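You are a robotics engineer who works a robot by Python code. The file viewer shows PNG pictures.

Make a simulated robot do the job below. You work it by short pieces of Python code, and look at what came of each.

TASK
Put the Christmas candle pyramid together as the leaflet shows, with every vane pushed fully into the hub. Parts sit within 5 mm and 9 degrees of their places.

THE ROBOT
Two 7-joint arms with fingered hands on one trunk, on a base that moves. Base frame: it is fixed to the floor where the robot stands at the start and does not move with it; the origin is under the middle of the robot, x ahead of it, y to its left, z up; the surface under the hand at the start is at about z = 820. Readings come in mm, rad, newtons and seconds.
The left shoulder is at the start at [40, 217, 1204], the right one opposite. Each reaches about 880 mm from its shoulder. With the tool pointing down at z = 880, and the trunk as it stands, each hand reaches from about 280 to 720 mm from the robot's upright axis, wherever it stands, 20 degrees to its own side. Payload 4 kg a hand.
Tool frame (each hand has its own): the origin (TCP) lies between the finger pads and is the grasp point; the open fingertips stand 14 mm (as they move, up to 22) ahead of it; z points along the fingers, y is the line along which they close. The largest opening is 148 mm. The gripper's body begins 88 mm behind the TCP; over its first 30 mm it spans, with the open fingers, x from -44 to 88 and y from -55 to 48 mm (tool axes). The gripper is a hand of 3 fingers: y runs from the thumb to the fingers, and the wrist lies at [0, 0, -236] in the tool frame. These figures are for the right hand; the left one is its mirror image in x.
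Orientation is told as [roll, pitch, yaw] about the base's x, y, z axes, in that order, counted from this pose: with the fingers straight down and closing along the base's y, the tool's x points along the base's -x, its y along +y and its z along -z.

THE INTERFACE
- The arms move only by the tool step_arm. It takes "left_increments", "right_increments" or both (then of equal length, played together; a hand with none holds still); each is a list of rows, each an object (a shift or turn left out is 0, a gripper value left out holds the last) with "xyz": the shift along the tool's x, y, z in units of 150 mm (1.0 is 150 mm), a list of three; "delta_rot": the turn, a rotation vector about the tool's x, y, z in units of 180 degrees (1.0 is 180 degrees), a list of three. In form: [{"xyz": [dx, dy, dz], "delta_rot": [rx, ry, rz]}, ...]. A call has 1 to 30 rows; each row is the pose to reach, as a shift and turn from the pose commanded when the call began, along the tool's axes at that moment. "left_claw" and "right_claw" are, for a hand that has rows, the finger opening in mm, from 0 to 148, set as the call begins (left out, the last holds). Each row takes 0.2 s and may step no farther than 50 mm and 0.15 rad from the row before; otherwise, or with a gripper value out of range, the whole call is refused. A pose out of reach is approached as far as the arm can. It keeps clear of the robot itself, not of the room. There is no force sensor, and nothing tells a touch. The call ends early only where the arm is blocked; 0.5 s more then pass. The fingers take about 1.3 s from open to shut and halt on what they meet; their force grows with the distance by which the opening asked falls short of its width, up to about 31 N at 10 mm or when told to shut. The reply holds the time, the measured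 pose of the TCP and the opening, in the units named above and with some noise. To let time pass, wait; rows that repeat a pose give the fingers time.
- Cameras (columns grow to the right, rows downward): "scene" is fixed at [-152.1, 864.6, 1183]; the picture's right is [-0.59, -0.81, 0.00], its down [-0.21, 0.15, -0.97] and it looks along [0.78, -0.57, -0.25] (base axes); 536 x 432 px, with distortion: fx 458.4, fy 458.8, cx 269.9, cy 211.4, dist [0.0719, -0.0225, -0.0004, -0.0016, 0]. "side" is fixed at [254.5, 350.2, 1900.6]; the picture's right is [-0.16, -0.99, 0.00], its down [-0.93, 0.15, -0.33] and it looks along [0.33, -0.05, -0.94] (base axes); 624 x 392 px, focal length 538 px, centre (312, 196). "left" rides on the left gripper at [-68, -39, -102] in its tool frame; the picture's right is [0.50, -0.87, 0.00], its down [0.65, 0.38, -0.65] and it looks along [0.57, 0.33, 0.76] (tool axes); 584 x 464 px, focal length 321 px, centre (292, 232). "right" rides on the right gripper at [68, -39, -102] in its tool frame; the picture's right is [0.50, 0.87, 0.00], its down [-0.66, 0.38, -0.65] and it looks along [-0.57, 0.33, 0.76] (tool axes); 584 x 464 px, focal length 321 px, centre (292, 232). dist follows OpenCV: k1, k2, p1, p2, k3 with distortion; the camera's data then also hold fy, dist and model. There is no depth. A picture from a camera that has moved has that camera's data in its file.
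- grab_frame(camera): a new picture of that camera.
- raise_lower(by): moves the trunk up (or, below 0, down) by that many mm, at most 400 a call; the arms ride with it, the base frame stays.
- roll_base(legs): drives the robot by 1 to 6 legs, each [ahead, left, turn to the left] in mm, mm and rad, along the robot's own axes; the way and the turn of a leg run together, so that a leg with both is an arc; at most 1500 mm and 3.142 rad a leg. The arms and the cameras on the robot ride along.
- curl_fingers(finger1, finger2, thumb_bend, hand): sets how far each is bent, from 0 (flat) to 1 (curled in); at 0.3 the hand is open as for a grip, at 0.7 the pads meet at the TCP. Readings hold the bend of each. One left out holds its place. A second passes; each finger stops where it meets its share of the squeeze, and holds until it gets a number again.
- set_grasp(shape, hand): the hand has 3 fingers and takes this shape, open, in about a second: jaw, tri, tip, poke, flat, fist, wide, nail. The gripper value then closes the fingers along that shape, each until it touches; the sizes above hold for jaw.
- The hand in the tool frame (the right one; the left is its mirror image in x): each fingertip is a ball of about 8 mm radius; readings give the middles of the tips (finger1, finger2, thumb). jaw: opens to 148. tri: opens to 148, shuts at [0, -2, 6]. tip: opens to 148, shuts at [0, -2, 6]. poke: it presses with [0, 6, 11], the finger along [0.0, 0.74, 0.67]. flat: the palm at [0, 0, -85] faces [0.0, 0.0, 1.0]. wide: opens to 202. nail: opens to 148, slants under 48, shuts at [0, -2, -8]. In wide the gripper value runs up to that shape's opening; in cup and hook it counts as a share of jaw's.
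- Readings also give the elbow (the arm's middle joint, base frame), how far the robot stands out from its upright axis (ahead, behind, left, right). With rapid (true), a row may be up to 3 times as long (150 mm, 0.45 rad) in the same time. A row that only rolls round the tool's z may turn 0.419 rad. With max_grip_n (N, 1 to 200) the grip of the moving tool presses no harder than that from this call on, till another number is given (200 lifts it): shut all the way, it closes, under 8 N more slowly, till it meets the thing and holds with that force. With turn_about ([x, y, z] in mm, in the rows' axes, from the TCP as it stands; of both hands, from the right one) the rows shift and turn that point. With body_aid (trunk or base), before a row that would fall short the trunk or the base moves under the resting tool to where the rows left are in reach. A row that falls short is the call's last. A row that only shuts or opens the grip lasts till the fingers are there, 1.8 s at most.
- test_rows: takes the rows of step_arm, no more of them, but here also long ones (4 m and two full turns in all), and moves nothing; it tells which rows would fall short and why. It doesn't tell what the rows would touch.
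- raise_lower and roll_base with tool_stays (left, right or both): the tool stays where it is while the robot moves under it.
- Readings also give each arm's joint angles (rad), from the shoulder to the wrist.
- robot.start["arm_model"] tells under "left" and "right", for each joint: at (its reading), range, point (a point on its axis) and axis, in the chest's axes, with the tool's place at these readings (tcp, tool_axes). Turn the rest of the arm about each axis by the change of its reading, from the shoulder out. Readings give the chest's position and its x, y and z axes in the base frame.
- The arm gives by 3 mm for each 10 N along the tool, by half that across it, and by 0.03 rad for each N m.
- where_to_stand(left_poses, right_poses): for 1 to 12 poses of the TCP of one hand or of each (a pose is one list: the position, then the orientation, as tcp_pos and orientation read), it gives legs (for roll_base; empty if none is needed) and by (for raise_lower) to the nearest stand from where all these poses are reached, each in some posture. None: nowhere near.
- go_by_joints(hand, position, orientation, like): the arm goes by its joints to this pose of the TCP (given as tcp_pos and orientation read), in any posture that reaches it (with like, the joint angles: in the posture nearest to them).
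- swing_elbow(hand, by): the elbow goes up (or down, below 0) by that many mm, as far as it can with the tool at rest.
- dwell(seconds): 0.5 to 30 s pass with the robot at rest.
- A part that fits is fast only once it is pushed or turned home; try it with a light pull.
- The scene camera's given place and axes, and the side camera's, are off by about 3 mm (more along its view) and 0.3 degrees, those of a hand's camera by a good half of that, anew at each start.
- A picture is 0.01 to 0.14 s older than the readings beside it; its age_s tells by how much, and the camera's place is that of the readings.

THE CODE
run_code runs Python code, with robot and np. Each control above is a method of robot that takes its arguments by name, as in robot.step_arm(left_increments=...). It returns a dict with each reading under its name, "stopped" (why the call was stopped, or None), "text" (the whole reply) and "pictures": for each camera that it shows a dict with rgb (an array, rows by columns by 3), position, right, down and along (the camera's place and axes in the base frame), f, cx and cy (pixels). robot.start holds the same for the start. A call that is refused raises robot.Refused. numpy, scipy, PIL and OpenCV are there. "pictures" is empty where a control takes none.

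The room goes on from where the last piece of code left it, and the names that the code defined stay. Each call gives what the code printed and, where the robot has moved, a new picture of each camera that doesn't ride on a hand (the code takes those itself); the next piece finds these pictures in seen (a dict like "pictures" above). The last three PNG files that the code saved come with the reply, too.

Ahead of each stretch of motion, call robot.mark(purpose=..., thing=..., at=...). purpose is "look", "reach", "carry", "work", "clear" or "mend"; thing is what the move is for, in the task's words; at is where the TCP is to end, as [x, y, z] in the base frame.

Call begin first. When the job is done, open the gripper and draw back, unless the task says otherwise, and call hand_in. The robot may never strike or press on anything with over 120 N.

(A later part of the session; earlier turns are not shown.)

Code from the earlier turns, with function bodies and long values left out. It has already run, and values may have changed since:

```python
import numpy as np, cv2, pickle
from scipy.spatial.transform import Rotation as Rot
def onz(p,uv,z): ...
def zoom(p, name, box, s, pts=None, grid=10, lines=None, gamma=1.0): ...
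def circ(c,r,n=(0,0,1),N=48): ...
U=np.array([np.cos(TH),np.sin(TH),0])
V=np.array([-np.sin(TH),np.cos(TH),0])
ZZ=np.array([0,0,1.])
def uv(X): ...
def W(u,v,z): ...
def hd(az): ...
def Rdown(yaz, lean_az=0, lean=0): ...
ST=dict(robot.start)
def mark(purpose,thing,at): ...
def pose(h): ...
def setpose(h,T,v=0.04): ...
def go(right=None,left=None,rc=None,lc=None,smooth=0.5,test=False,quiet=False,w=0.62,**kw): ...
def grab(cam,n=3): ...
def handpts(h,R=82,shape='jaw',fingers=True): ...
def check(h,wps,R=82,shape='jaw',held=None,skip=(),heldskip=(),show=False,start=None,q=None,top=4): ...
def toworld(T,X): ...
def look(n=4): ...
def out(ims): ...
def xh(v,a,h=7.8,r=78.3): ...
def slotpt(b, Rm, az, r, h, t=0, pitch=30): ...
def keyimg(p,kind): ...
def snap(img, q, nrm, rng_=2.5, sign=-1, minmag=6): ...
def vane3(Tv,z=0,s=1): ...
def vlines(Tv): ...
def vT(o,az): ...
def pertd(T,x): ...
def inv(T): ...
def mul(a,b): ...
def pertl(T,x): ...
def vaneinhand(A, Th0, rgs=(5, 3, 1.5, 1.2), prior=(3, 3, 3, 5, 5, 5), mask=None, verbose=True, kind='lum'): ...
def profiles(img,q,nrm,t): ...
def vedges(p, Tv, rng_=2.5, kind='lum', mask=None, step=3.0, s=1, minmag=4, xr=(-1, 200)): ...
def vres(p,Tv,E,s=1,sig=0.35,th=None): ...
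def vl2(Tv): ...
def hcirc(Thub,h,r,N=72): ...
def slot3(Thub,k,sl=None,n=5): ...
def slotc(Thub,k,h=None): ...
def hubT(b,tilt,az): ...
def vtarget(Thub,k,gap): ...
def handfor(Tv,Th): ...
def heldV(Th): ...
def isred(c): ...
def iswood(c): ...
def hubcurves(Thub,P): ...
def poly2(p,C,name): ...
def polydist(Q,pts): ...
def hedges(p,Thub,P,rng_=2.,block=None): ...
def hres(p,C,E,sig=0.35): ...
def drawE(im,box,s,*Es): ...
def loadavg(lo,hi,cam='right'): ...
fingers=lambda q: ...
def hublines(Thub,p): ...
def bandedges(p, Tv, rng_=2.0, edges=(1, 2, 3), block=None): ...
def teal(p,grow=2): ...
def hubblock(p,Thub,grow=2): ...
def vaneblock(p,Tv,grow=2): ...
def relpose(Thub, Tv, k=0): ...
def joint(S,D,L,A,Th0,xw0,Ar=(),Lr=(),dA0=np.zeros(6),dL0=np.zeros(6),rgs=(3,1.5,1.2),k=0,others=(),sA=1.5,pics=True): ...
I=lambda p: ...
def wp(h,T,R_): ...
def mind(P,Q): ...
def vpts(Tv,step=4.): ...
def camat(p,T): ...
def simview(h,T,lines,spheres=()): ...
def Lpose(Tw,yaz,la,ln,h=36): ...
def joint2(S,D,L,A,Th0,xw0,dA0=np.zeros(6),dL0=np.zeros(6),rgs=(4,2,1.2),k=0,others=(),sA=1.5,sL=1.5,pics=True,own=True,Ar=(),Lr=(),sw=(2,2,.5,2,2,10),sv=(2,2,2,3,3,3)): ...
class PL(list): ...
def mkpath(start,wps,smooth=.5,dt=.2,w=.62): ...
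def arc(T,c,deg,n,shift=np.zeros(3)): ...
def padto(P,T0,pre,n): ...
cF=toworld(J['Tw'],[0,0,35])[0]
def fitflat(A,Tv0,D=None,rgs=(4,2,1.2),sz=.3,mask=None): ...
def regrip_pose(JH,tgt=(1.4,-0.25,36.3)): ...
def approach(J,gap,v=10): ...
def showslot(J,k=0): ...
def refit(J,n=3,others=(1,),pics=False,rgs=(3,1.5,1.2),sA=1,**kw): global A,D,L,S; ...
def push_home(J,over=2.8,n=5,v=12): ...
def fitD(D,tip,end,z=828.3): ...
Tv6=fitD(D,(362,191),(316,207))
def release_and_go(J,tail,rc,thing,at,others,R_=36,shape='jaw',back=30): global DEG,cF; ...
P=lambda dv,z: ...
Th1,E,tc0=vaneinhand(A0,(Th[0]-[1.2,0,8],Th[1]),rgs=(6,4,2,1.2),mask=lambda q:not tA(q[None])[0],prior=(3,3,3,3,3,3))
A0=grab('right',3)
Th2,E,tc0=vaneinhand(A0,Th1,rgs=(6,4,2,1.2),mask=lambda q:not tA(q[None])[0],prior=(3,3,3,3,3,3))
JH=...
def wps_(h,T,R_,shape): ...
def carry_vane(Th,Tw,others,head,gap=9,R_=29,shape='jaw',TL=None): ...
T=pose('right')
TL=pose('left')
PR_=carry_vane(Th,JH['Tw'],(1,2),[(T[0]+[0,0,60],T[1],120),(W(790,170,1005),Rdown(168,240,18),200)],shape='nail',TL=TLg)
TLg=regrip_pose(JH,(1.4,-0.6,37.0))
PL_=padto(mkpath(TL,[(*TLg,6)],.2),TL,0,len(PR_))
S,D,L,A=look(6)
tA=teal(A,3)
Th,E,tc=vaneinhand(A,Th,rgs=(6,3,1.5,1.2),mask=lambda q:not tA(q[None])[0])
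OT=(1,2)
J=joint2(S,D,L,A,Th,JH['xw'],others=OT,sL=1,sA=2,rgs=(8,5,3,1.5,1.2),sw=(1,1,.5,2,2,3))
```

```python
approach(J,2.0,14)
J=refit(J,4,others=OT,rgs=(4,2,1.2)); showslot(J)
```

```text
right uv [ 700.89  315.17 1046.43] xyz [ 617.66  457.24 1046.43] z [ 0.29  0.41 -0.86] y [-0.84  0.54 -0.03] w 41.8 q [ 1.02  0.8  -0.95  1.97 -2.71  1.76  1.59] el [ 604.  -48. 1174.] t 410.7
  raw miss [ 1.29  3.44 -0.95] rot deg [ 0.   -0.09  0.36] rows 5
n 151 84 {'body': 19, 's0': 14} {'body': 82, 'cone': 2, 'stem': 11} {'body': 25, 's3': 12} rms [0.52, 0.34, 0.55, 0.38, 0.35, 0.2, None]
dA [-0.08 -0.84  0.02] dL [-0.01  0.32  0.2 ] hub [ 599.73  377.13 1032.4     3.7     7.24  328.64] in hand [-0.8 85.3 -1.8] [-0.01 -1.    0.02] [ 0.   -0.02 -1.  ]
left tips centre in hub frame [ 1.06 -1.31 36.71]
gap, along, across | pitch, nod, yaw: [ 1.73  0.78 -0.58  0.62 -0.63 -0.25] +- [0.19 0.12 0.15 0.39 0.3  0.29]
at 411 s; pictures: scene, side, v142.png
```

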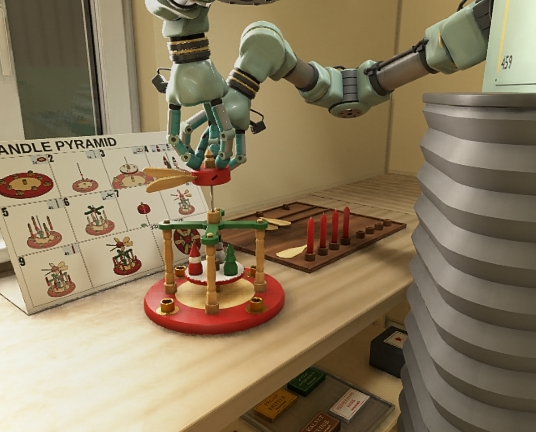

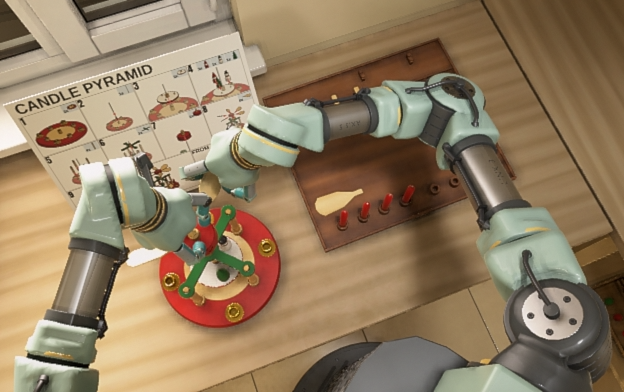

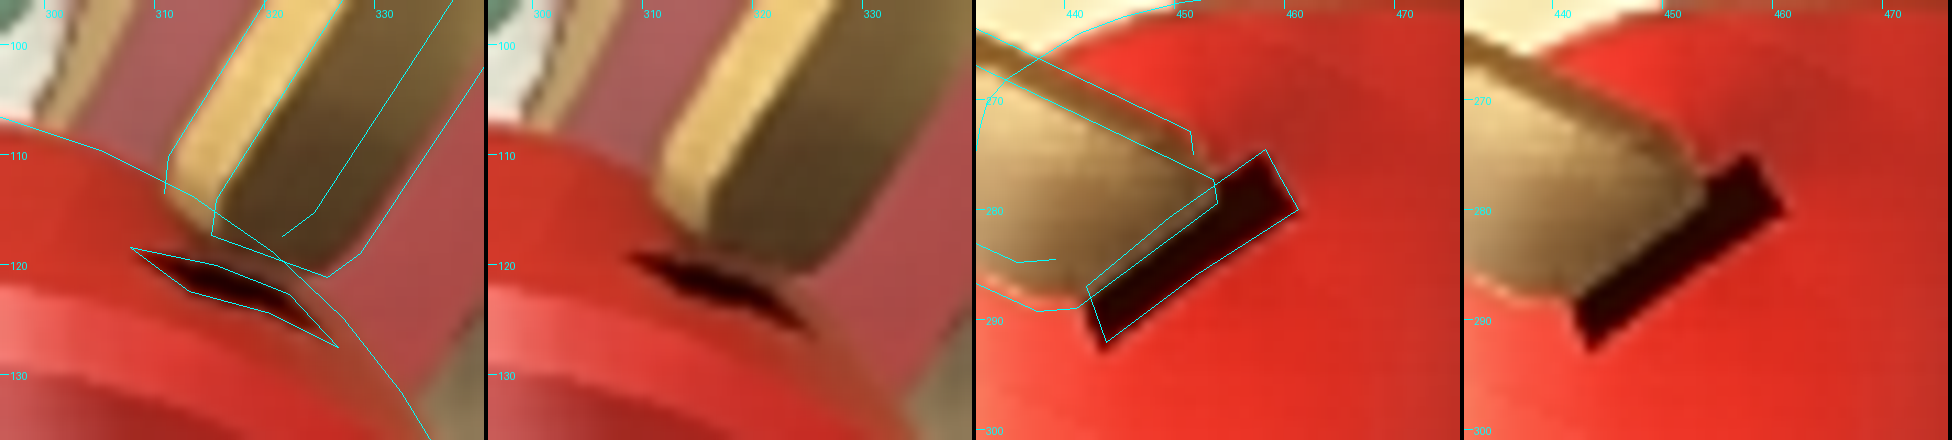

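```python
def enter(J,thing,depth=6,lc=22):
    setpose('right',J['A']['T'],0.05); Th=J['Th']; T=pose('right'); TL=pose('left')
    mark('work','push %s into the hub'%thing,handfor(vtarget(J['Tw'],0,-19),Th)[0])
    P=mkpath(T,[(*handfor(vtarget(J['Tw'],0,min(1.2,J['rel'][0]-.3)),Th),5),(*handfor(vtarget(J['Tw'],0,-depth),Th),8)],.2)
    go(right=PL(P),left=PL([TL]*len(P)),lc=lc)
enter(J,'third vane')
J=refit(J,4,others=OT,rgs=(4,2,1.2)); showslot(J)
```

```text
right uv [ 694.49  319.11 1045.73] xyz [ 610.57  459.73 1045.73] z [ 0.28  0.41 -0.87] y [-0.84  0.54 -0.02] w 41.8 q [ 1.03  0.79 -0.96  1.97 -2.72  1.77  1.6 ] el [ 607.  -41. 1172.] t 412.7
  raw miss [ 1.23  3.11 -0.62] rot deg [-0.04 -0.32 -0.22] rows 7
left uv [ 601.19  378.87 1074.59] xyz [ 506.68  498.24 1074.59] z [ 0.   -0.2  -0.98] y [-0.5   0.85 -0.17] w 21.8 q [ 1.58 -0.03 -1.56  1.14 -1.95  1.78 -1.05] el [ 343.  546. 1306.] t 412.7
  raw miss [-0.33 -0.38 -0.53] rot deg [ 0.02 -0.02 -0.01] rows 7
n 135 53 {'body': 25} {'body': 81, 'cone': 1} {'body': 22, 's3': 12, 's4': 2} rms [0.48, 0.44, 0.45, 0.39, 0.49, 0.24, None]
dA [0.11 0.13 0.27] dL [0.16 0.55 0.25] hub [ 599.58  375.94 1032.35    5.19    5.    331.99] in hand [ 0.1 85.2 -1.8] [-0.02 -1.    0.02] [-0.01 -0.02 -1.  ]
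left tips centre in hub frame [-0.32  0.32 36.73]
gap, along, across | pitch, nod, yaw: [-6.91  0.58 -0.19 -1.49 -3.56 -1.77] +- [0.27 0.18 0.17 0.47 0.47 0.36]
at 413 s; pictures: scene, side, v143.png
```

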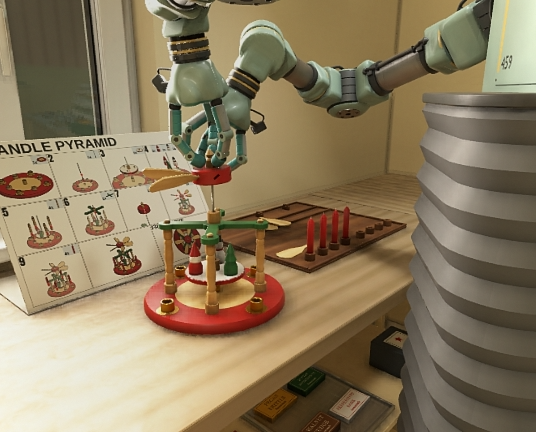

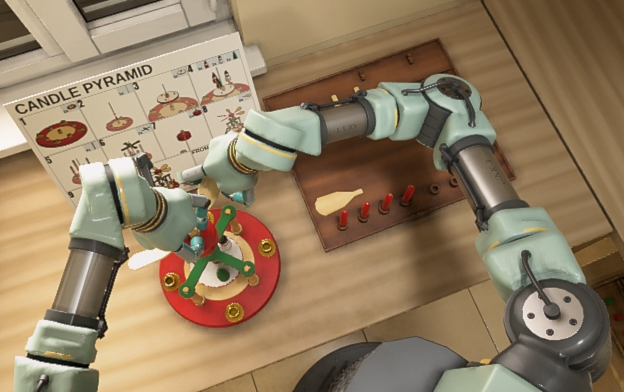

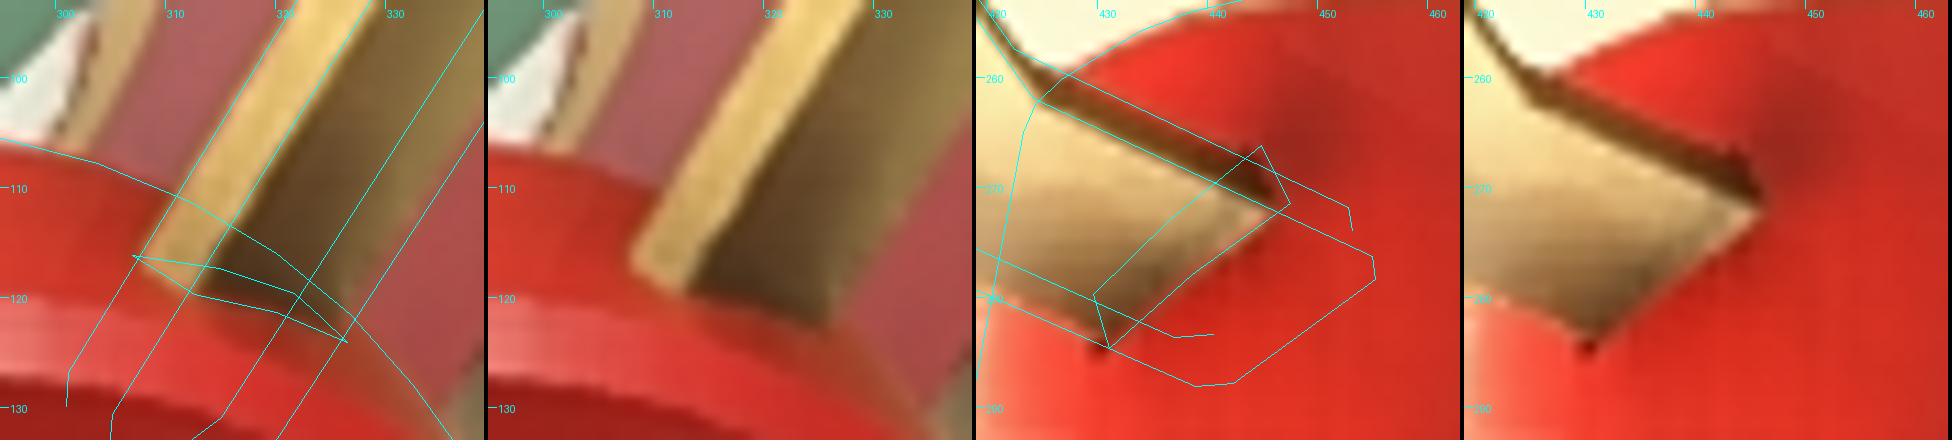

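```python
def push_home(J,over=2.8,n=5,v=12):
    setpose('right',J['A']['T'],0.05); T=pose('right'); TL=pose('left'); ex=J['Tv'][1][:,0]*.75+vtarget(J['Tw'],0,0)[1][:,0]*.25
    d=J['rel'][0]+19+over; P=[T,T]+mkpath(T,[(T[0]-(d-4)*ex,T[1],v),(T[0]-d*ex,T[1],7)],.2)
    go(right=PL(P),left=PL([TL]*len(P)),max_grip_n=n,lc=12.5)
push_home(J)
print(ST['left_fingertips'],ST['right_fingertips'])
J=refit(J,4,others=OT,rgs=(6,3,1.5,1.2)); showslot(J)
```

```text
right uv [ 681.97  327.22 1045.89] xyz [ 596.6   464.99 1045.89] z [ 0.29  0.41 -0.87] y [-0.84  0.54 -0.02] w 41.4 q [ 1.05  0.78 -1.    2.   -2.74  1.78  1.66] el [ 608.  -38. 1176.] t 415.3
  raw miss [ 0.59  1.33 -0.03] rot deg [-0.09 -0.22  0.01] rows 11
left uv [ 600.94  378.94 1074.57] xyz [ 506.42  498.26 1074.57] z [-0.   -0.2  -0.98] y [-0.5   0.85 -0.17] w 22.3 q [ 1.58 -0.03 -1.56  1.14 -1.95  1.78 -1.05] el [ 343.  546. 1306.] t 415.3
  raw miss [-0.68  0.18 -0.07] rot deg [-0.    0.06 -0.01] rows 11
[[-13.2, 7.5, 3.7], [12.4, 7.6, 4.1], [0.6, -15.2, 3.2]] [[26.0, 13.4, -8.6], [-25.3, 14.0, -7.9], [0.0, -27.7, -9.0]]
n 119 37 {'body': 30} {'body': 81, 'stem': 1} {'body': 25, 's3': 12, 's4': 3} rms [0.37, 0.77, 0.55, 0.33, 0.42, 0.26, None]
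dA [ 0.83 -1.77 -0.12] dL [0.57 0.32 0.31] hub [ 598.19  377.61 1032.22    7.12    0.92  330.36] in hand [ 1.1 85.1 -0.6] [-0.03 -1.    0.  ] [ 0.01 -0.   -1.  ]
left tips centre in hub frame [ 0.55  0.43 36.93]
gap, along, across | pitch, nod, yaw: [-18.41  -0.54  -1.37  -1.77  -5.33   1.4 ] +- [0.27 0.29 0.19 0.56 0.49 0.39]
at 415 s; pictures: scene, side, v144.png
```

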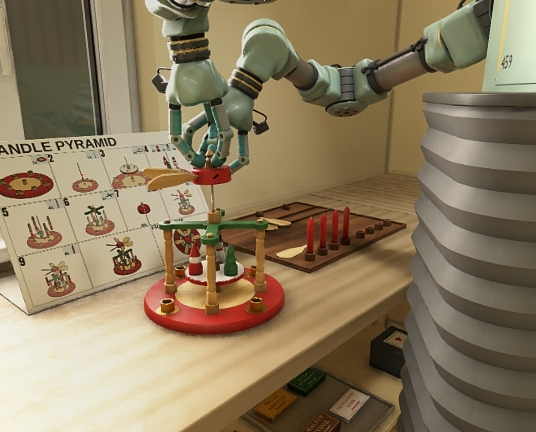

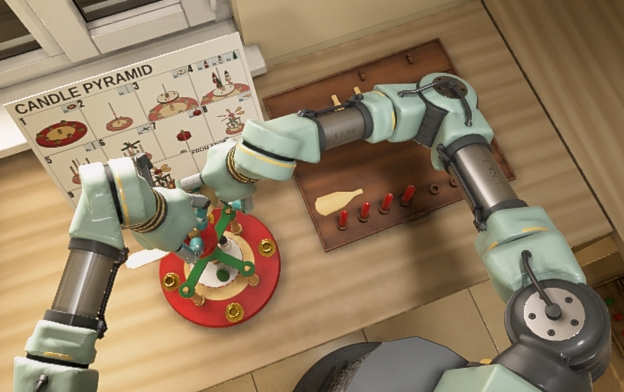

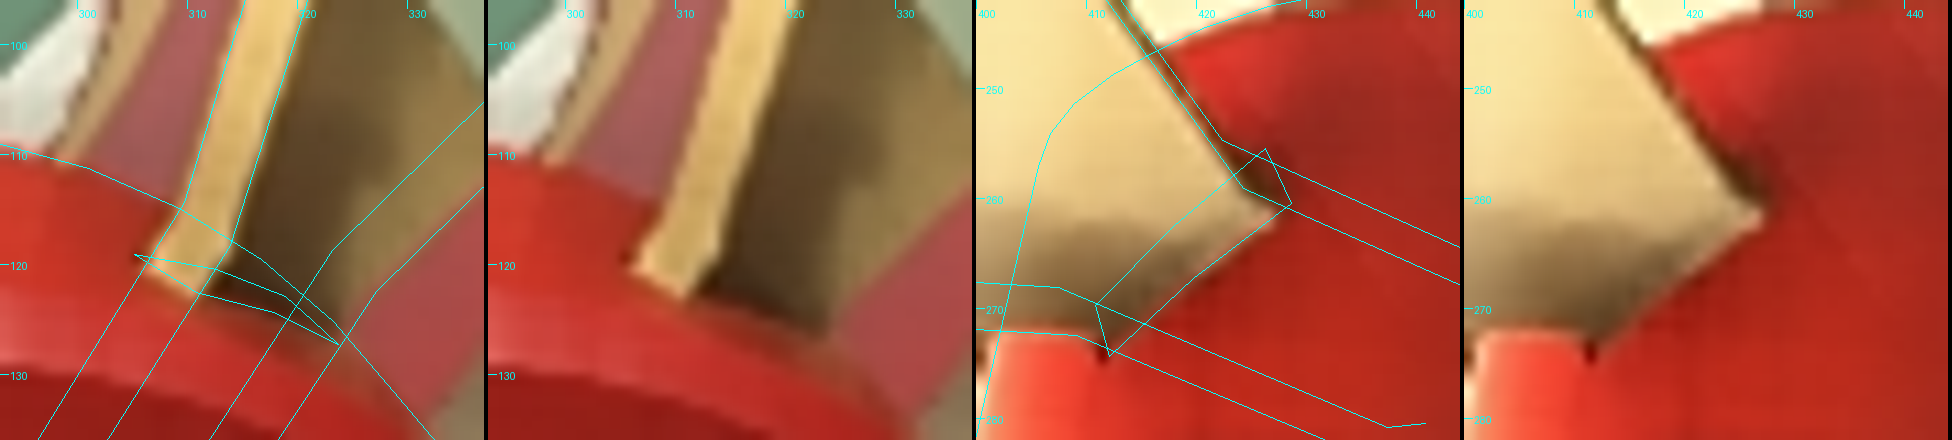

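```python
def square_press(J,d=1.5,f=.5,n=None):
    setpose('right',J['A']['T'],0.05); T=pose('right'); Tt=vtarget(J['Tw'],0,-19)
    Rm=Rot.from_rotvec(f*Rot.from_matrix(Tt[1]@J['Tv'][1].T).as_rotvec()).as_matrix()
    c=J['Tv'][0]+10*J['Tv'][1][:,0]; ex=Rm@J['Tv'][1][:,0]; Tn=(c+Rm@(T[0]-c)-d*ex,Rm@T[1]); print(uv(Tn[0]-T[0]))
    go(right=[(*Tn,6)],smooth=.2,**({'max_grip_n':n} if n else {}))
square_press(J)
J=refit(J,4,others=OT,rgs=(6,3,1.5,1.2)); showslot(J)
```

```text
[-0.77  1.62 -3.47]
right uv [ 682.04  327.77 1042.48] xyz [ 596.56  465.54 1042.48] z [ 0.25  0.44 -0.86] y [-0.85  0.53  0.02] w 42.0 q [ 1.01  0.79 -0.96  1.98 -2.68  1.72  1.64] el [ 604.  -45. 1170.] t 416.8
  raw miss [0.03 2.24 0.58] rot deg [0.14 0.07 0.34] rows 6
n 125 34 {'body': 31, 's5': 4} {'body': 84, 'cone': 4, 'stem': 1} {'body': 26, 's3': 12, 's4': 4} rms [0.36, 0.74, 0.65, 0.41, 0.47, 0.15, None]
dA [-0.15 -0.8   0.02] dL [0.67 0.3  0.32] hub [ 597.77  377.82 1032.1     8.18    0.68  330.76] in hand [ 1.  83.9  0.5] [-0.03 -1.   -0.01] [ 0.02  0.01 -1.  ]
left tips centre in hub frame [ 0.61  0.27 37.09]
gap, along, across | pitch, nod, yaw: [-18.51  -0.44  -1.32  -0.01  -4.03   0.74] +- [0.25 0.29 0.17 0.5  0.37 0.39]
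at 417 s; pictures: scene, side, v145.png
```

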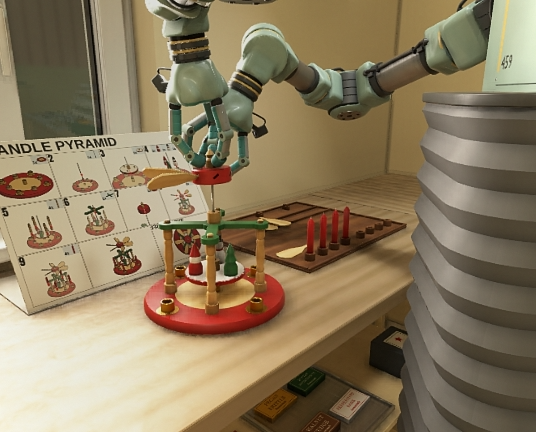

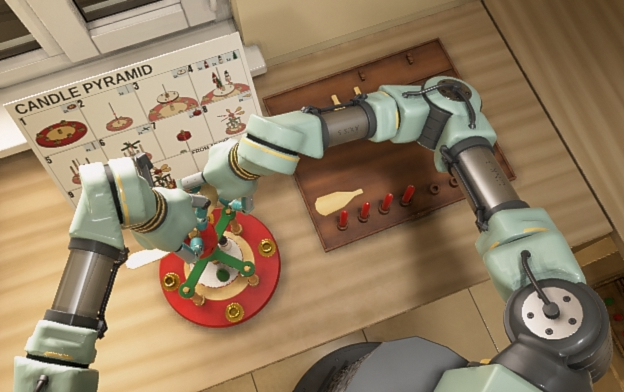

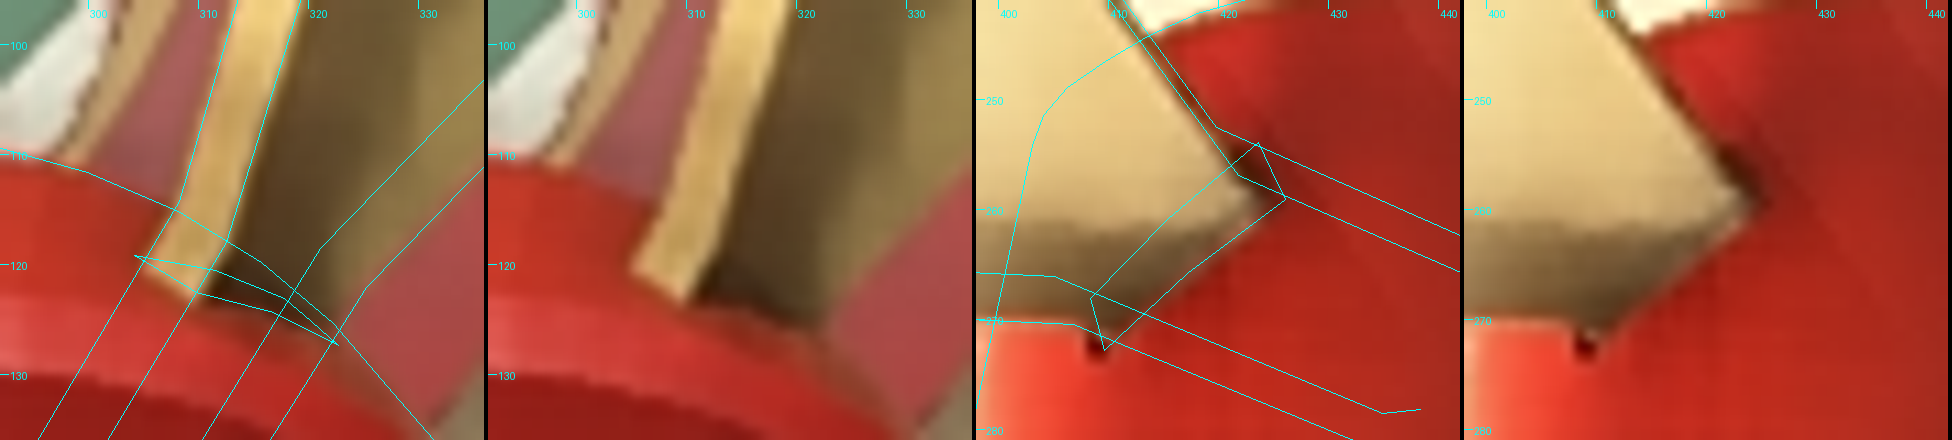

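```python
ey6=Tv6[1][:,1]; cp=Tv6[0]+77*Tv6[1][:,0]+20*ey6; print(uv(cp))
f2p=cp-10.5*hd(350); R6=Rdown(225); H6=np.r_[(f2p-54*hd(165))[:2],0]; print(uv(f2p),uv(H6))
tail=[(W(715,160,1000),Rdown(200,240,14),220),(H6+[0,0,880],R6,150)]
PR_,PL_=release_and_go(J,tail,92,'fourth vane',H6,OT,R_=54)
release_and_go(J,tail,92,'fourth vane',H6,OT,R_=31,shape='nail')
check('right',[(H6+[0,0,841.5],R6),(H6+[0,0,841.5]+50*hd(330),R6)],R=54,start=(H6+[0,0,880],R6),top=5)
print(go(right=PR_,left=PL_,test=True))
```

```text
[620.86 121.5  828.3 ]
[610.52 123.32 828.3 ] [662.68 109.35   0.  ]
hands 21.5 own vane [18.6, 18.6, 18.1, 16.9, 17.8, 22.5, 27.5, 29.0, 25.2, 26.2]
other vanes [28.1, 28.1, 30.4, 37.1, 50.0, 69.6, 87.6, 98.5, 107.3, 120.2, 135.5, 153.8, 171.7, 190.6]
clear: [(('hand', 'k1'), 3, 18), (('hand', 'table'), 32, 18), (('hand', 'hubm'), 33, 0), (('hand', 'qA'), 35, 0), (('hand', 'k2'), 41, 18)] q [ 1.19  1.1  -1.68  1.84 -2.28  1.42  0.23] err 0.0
hands 19.9 own vane [1.5, 1.5, 3.8, 11.4, 24.0, 39.2, 49.5, 52.6, 52.0, 51.7]
other vanes [50.4, 50.4, 52.5, 59.3, 72.4, 91.9, 109.0, 118.5, 124.4, 131.2, 139.1, 151.2, 165.7, 182.2]
clear: [(('hand', 'k1'), -5, 18), (('hand', 'hubm'), 40, 0), (('hand', 'k2'), 41, 18), (('hand', 'table'), 54, 18), (('hand', 'fin'), 55, 0)] q [ 1.19  1.1  -1.68  1.84 -2.28  1.42  0.23] err 0.0
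clear: [(('hand', 'table'), -6, 3), (('hand', 'k1'), 3, 0), (('hand', 'k2'), 40, 1), (('hand', 'k3'), 68, 1), (('hand', 'leaflet'), 70, 4)] q [ 0.98  1.07 -1.46  1.61 -2.28  1.4   0.01] err 0.0
21 rows: ok
True
at 417 s; pictures: scene, side
```

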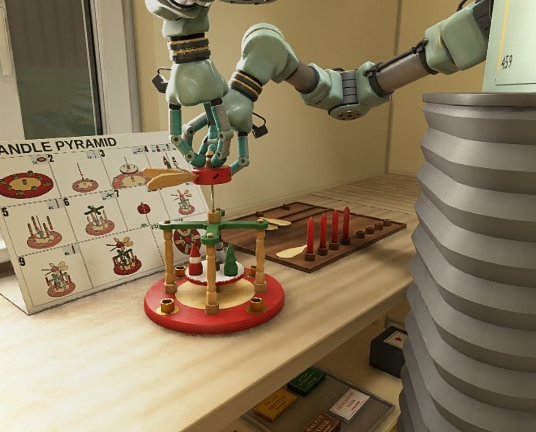

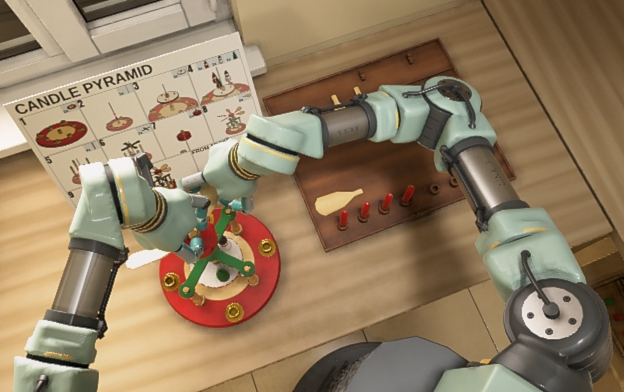

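```python
R6=Rdown(210); H6=np.r_[(f2p-70*hd(150))[:2],0]; Hh=H6+[0,0,885]+16*U
tail=[(W(722,150,1000),Rdown(190,240,14),220),(Hh,R6,150)]
PR_,PL_=release_and_go(J,tail,80,'fourth vane',H6,OT,R_=48)
check('right',[(H6+[0,0,862],R6),(H6+[0,0,841.5],R6),(H6+[0,0,841.5]+50*hd(330),R6)],R=70,start=(Hh,R6),top=5)
if go(right=PR_,left=PL_,test=True):
    mark('reach','fourth vane (left hand turns the hub)',H6+[0,0,841.5])
    go(right=PR_,left=PL_,rc=80)
    S,D,L,A=look(6)
    Tv6,A_=fitflat(A,Tv6,D,rgs=(6,3,1.5,1.2),sz=.2)
    out([zoom(A_,None,(120,40,540,400),2.5,lines=vlines(Tv6)+[circ(W(586,115,z),r) for z,r in((839,7),(839,12),(900,7))]+[np.array([W(600,164.5,z),W(820,164.5,z)]) for z in (825.5,830.6)]),zoom(L,None,(150,0,450,300),3)])
```

```text
hands 21.5 own vane [13.8, 13.8, 13.2, 11.5, 13.1, 20.3, 27.8, 28.0, 29.8, 43.5]
other vanes [29.4, 29.4, 31.6, 38.4, 51.6, 73.3, 93.9, 107.6, 122.7, 143.1, 163.6, 185.9, 207.6, 229.0]
clear: [(('hand', 'hubm'), 34, 0), (('hand', 'k1'), 34, 16), (('hand', 'table'), 37, 16), (('hand', 'qA'), 37, 0), (('hand', 'armA62'), 43, 0)] q [ 1.17  1.13 -1.61  1.77 -2.25  1.43  0.36] err 0.0
clear: [(('hand', 'table'), -3, 3), (('hand', 'k1'), 16, 1), (('hand', 'k2'), 44, 2), (('hand', 'k3'), 64, 2), (('hand', 'leaflet'), 78, 1)] q [ 0.94  1.11 -1.4   1.59 -2.27  1.4   0.2 ] err 0.0
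19 rows: ok
right uv [686.15  89.76 884.88] xyz [651.28 233.87 884.88] z [-0. -0. -1.] y [-0.86 -0.5   0.  ] w 80.4 q [ 0.93  1.12 -1.28  1.78 -2.38  1.6   0.26] el [ 574. -155. 1197.] t 422.3
  raw miss [-1.    1.45 -0.12] rot deg [-0.14  0.23  0.31] rows 19
left uv [ 599.03  379.64 1075.46] xyz [ 504.4   498.54 1075.46] z [ 0.17 -0.1  -0.98] y [-0.98  0.01 -0.17] w 21.6 q [ 1.53  0.04 -1.48  1.41 -2.21  1.75  0.19] el [ 330.  570. 1288.] t 422.3
  raw miss [-1.08  0.28  0.61] rot deg [ 0.18  0.13 -0.5 ] rows 19
edges 166 33 rms [np.float64(0.19), np.float64(0.15)] tang tip [642.71  44.96 828.34] az 91.4 hand corr [1.11 0.49 1.16] [ 0.2 -0.2 -0. ]
at 422 s; pictures: scene, side, v146.png
```

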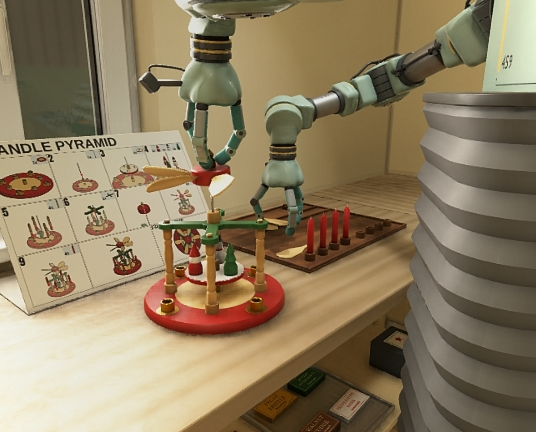

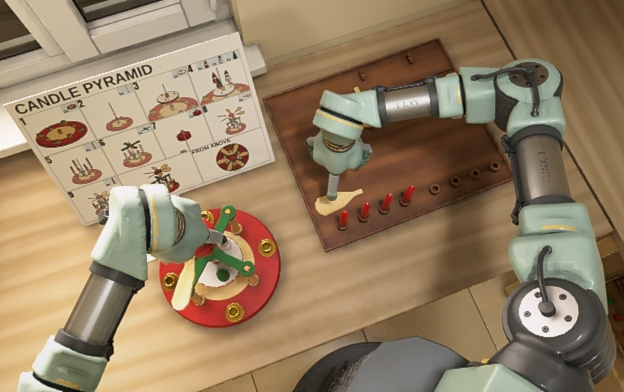

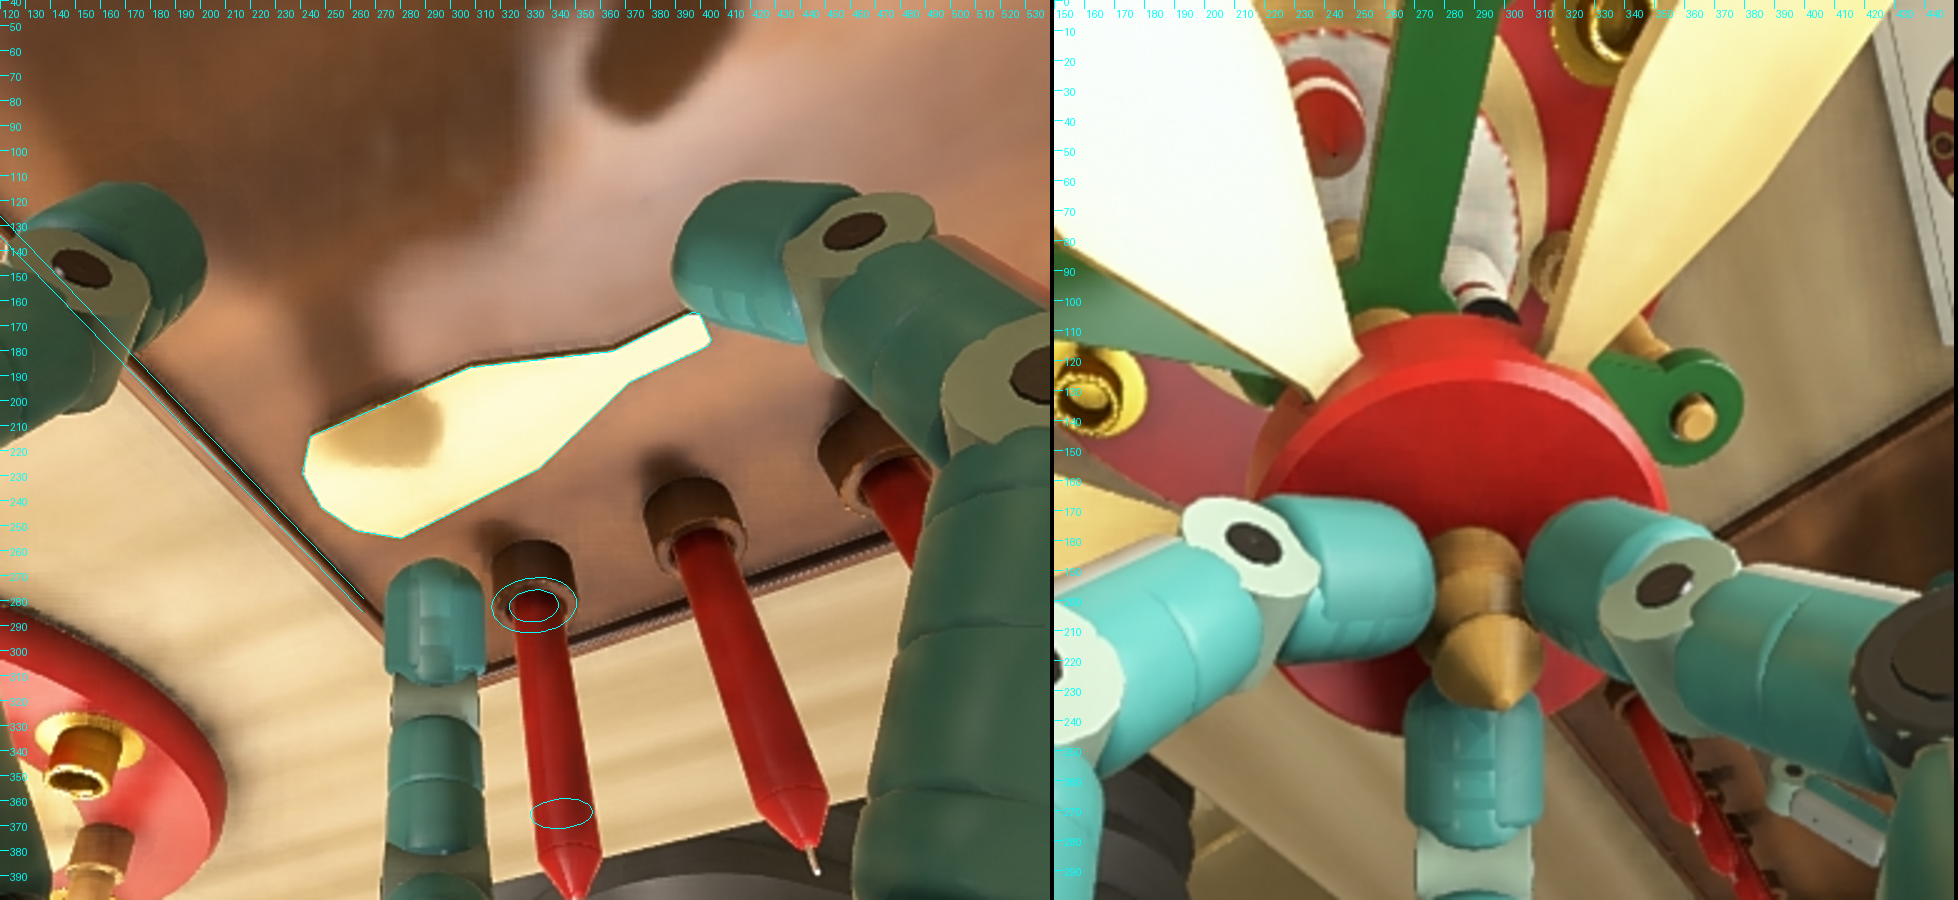

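```python
AC=A_
setpose('right',A_['T'],0.1); T=pose('right'); TL=pose('left')
cp=Tv6[0]+77*Tv6[1][:,0]+20*Tv6[1][:,1]; f2p=cp-10*hd(355); H6=np.r_[(f2p-70*hd(150))[:2],0]
PR_=mkpath(T,[(H6+[0,0,862],R6,60),(H6+[0,0,841.8],R6,28)],.3); PR_+=[PR_[-1]]+mkpath(PR_[-1],[(H6+[0,0,841.8]+52*hd(331),R6,42)],.2); n=len(PR_)
PL_=[TL,(TL[0]+2*ZZ,TL[1])]+arc((TL[0]+4*ZZ,TL[1]),cF,-DEG,9); n=max(n,len(PL_))
mark('work','slide fourth vane clear of the candles',H6+[0,0,841.8]+52*hd(331))
if go(right=padto(PR_,T,0,n),left=padto(PL_,TL,0,n),test=True):
    go(right=padto(PR_,T,0,n),left=padto(PL_,TL,0,n),rc=124,lc=30)
    S,D,L,A=look(4); print(ST['right_fingertips'])
    out([zoom(A,None,(120,40,540,400),2.5,lines=vlines((Tv6[0]+48*hd(331),Tv6[1]))),zoom(L,None,(150,0,450,300),3)])
```

```text
17 rows: ok
right uv [716.46  62.94 841.02] xyz [686.6  214.12 841.02] z [-0.  0. -1.] y [-0.86 -0.5  -0.  ] w 121.3 q [ 0.86  1.1  -1.28  1.59 -2.32  1.45  0.16] el [ 571. -157. 1184.] t 426.1
  raw miss [-0.72  1.26 -1.16] rot deg [0.18 0.08 0.23] rows 17
left uv [ 601.86  379.82 1079.49] xyz [ 507.13  499.31 1079.49] z [ 0.   -0.2  -0.98] y [-0.5   0.85 -0.17] w 30.5 q [ 1.61 -0.02 -1.59  1.14 -1.9   1.76 -1.05] el [ 343.  546. 1312.] t 426.1
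  raw miss [ 0.73 -0.45  0.04] rot deg [-0.1  -0.09  0.2 ] rows 17
[[60.1, 34.8, 6.4], [-60.0, 35.2, 6.2], [-0.1, -69.9, 5.4]]
at 426 s; pictures: scene, side, v147.png
```

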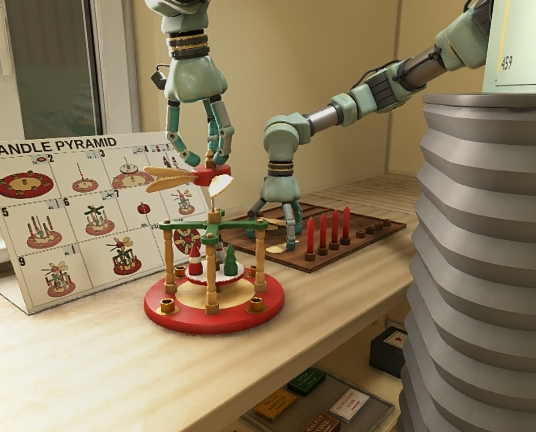

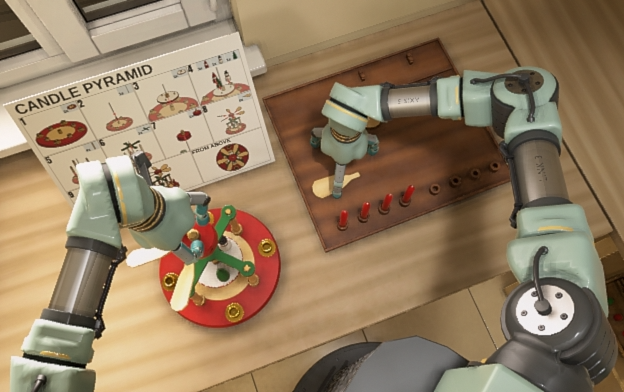

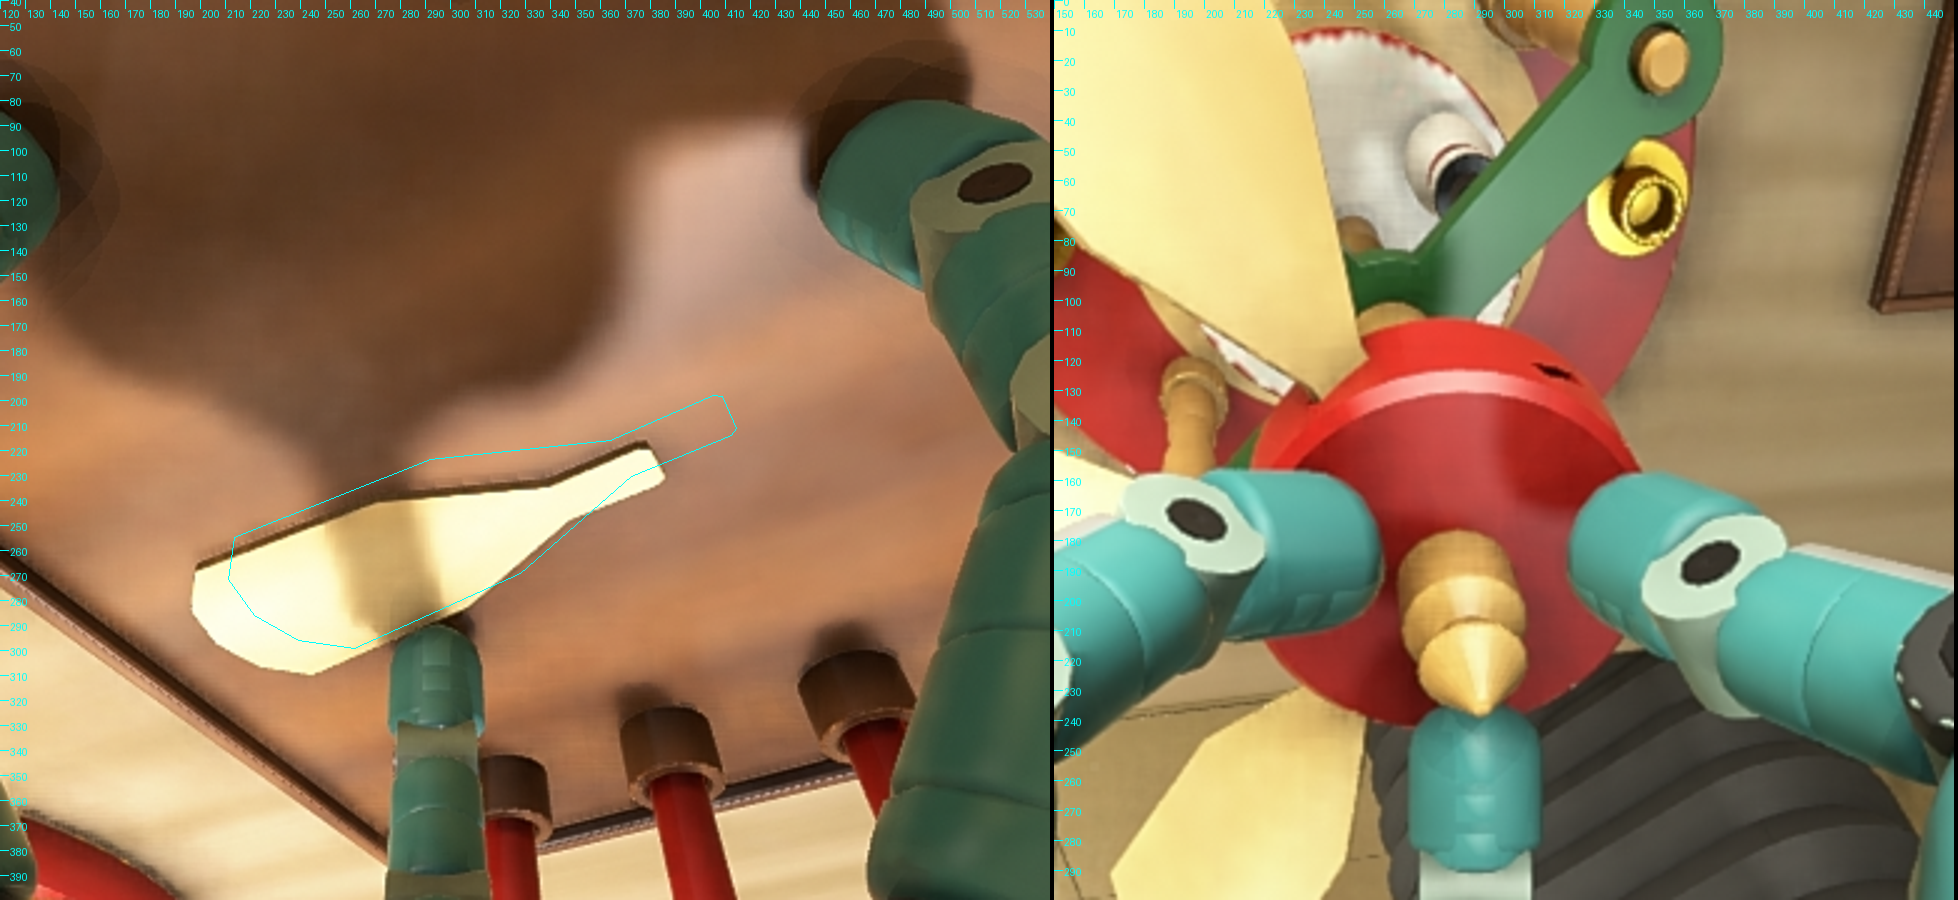

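```python
AC2=A
a,b=onz(A,(379,225),828.3),onz(A,(205,296),828.3); d=uv(b-a); Tv6,A_=fitflat(A,vT(a,np.degrees(np.arctan2(d[1],d[0]))),D,rgs=(6,3,1.5,1.2),sz=.2)
AC2=A_; cc=Tv6[0]+84.3*Tv6[1][:,0]; print(uv(cc))
out([zoom(A_,None,(120,180,420,380),5,lines=vlines(Tv6)+[np.array([W(600,164.5,z),W(820,164.5,z)]) for z in (825.5,830.6)])])
```

```text
edges 187 29 rms [np.float64(0.21), np.float64(0.84)] tang tip [679.48  36.46 828.3 ] az 90.7 hand corr [ 0.83 -0.14  1.14] [ 0.1 -0.2 -0. ]
[678.47 120.75 828.29]
at 426 s; pictures: v148.png
```

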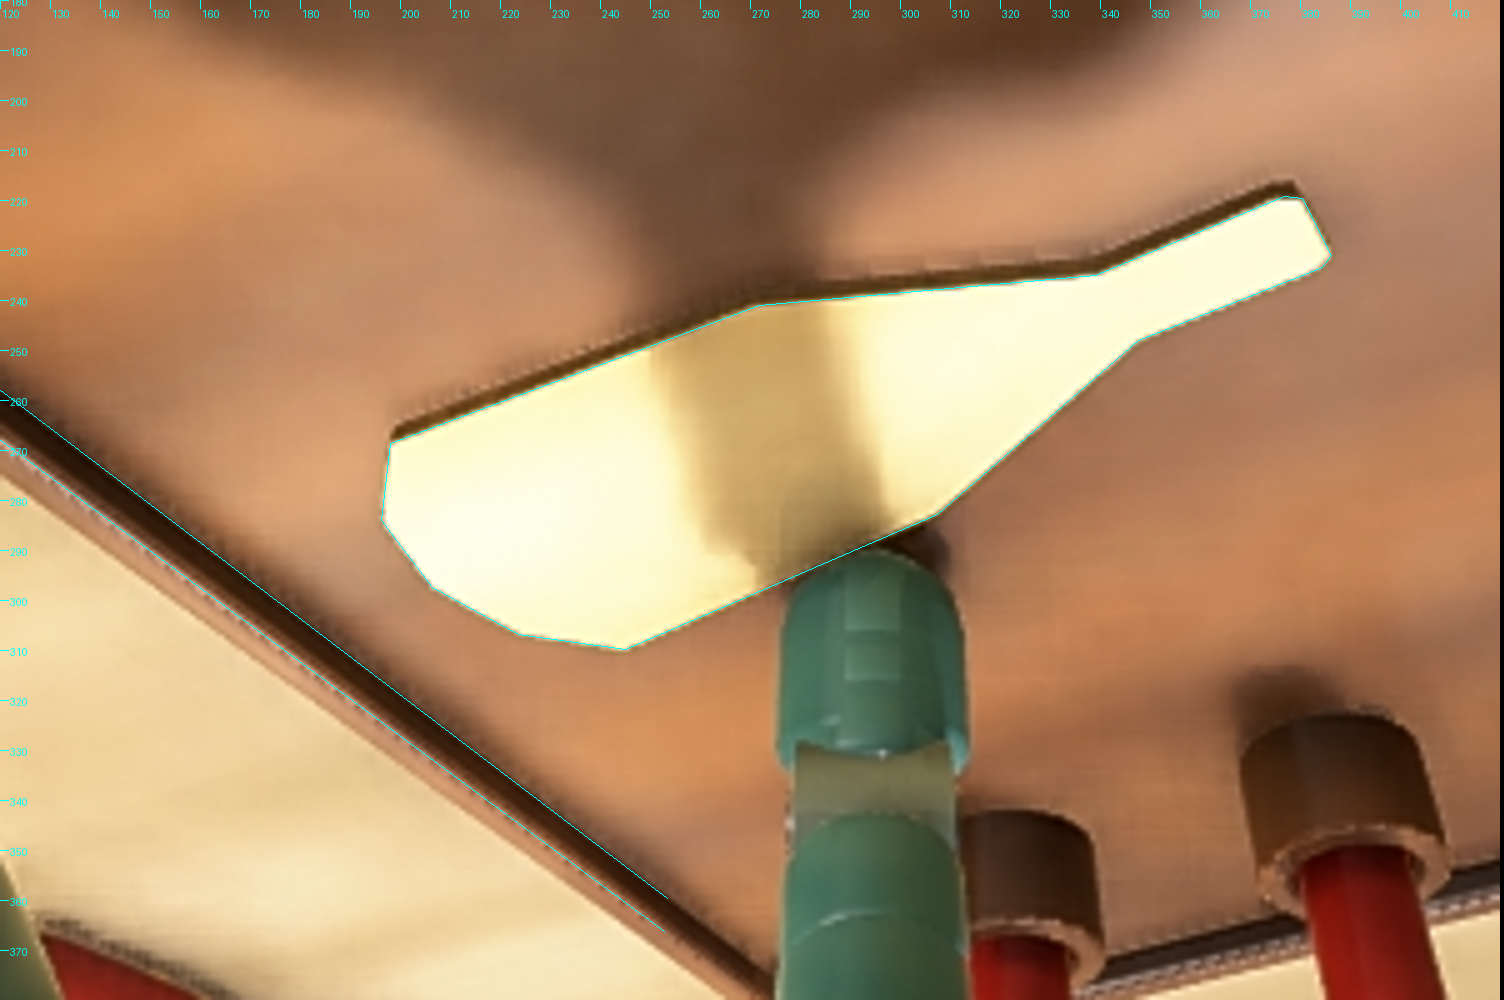

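```python
setpose('right',A_['T'],0.1); T=pose('right'); R6=Rdown(270.7); Hc=W(678.2,103.7,0)
wps=[(T[0]+[0,0,14]-2*U,T[1],50),(Hc+[0,0,858],R6,120),(Hc+[0,0,841.8],R6,28)]
PR_=mkpath(T,wps,.4); PR_+=[PR_[-1]]+mkpath(PR_[-1],[(Hc+[0,0,841.8]-18*V,R6,24)],.2)
check('right',wps,R=51,top=4)
if go(right=PL(PR_),test=True):
    go(right=PL(PR_),rc=86)
    A=grab('right',4); print(ST['right_fingertips'])
    Tv6,A_=fitflat(A,(Tv6[0]-13*V,Tv6[1]),None,rgs=(8,5,3,1.5,1.2),sz=.1)
    out([zoom(A_,None,(120,60,500,330),4,lines=vlines(Tv6)+[np.array([W(600,164.5,z),W(820,164.5,z)]) for z in (825.5,830.6)])])
```

```text
clear: [(('hand', 'table'), -6, 15), (('hand', 'k2'), 25, 12), (('hand', 'k1'), 38, 15), (('hand', 'k3'), 51, 12)] q [ 1.11  1.05 -1.65  1.71 -2.27  1.34 -0.62] err 0.0
21 rows: ok
right uv [676.04  86.68 840.94] xyz [642.06 228.71 840.94] z [ 0. -0. -1.] y [ 0.01 -1.    0.  ] w 86.1 q [ 0.96  1.11 -1.46  1.75 -2.34  1.41 -0.68] el [ 574. -151. 1192.] t 430.6
  raw miss [-2.24  1.02 -0.89] rot deg [-0.01 -0.12 -0.14] rows 21
[[44.4, 25.2, 5.5], [-43.0, 26.3, 5.8], [-0.2, -50.9, 6.2]]
edges 205 0 rms [np.float64(0.23)] tang tip [681.62  26.72 828.31] az 91.3 hand corr [-0.09 -0.19  1.33] [ 0.  0. -0.]
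at 431 s; pictures: scene, side, v149.png
```

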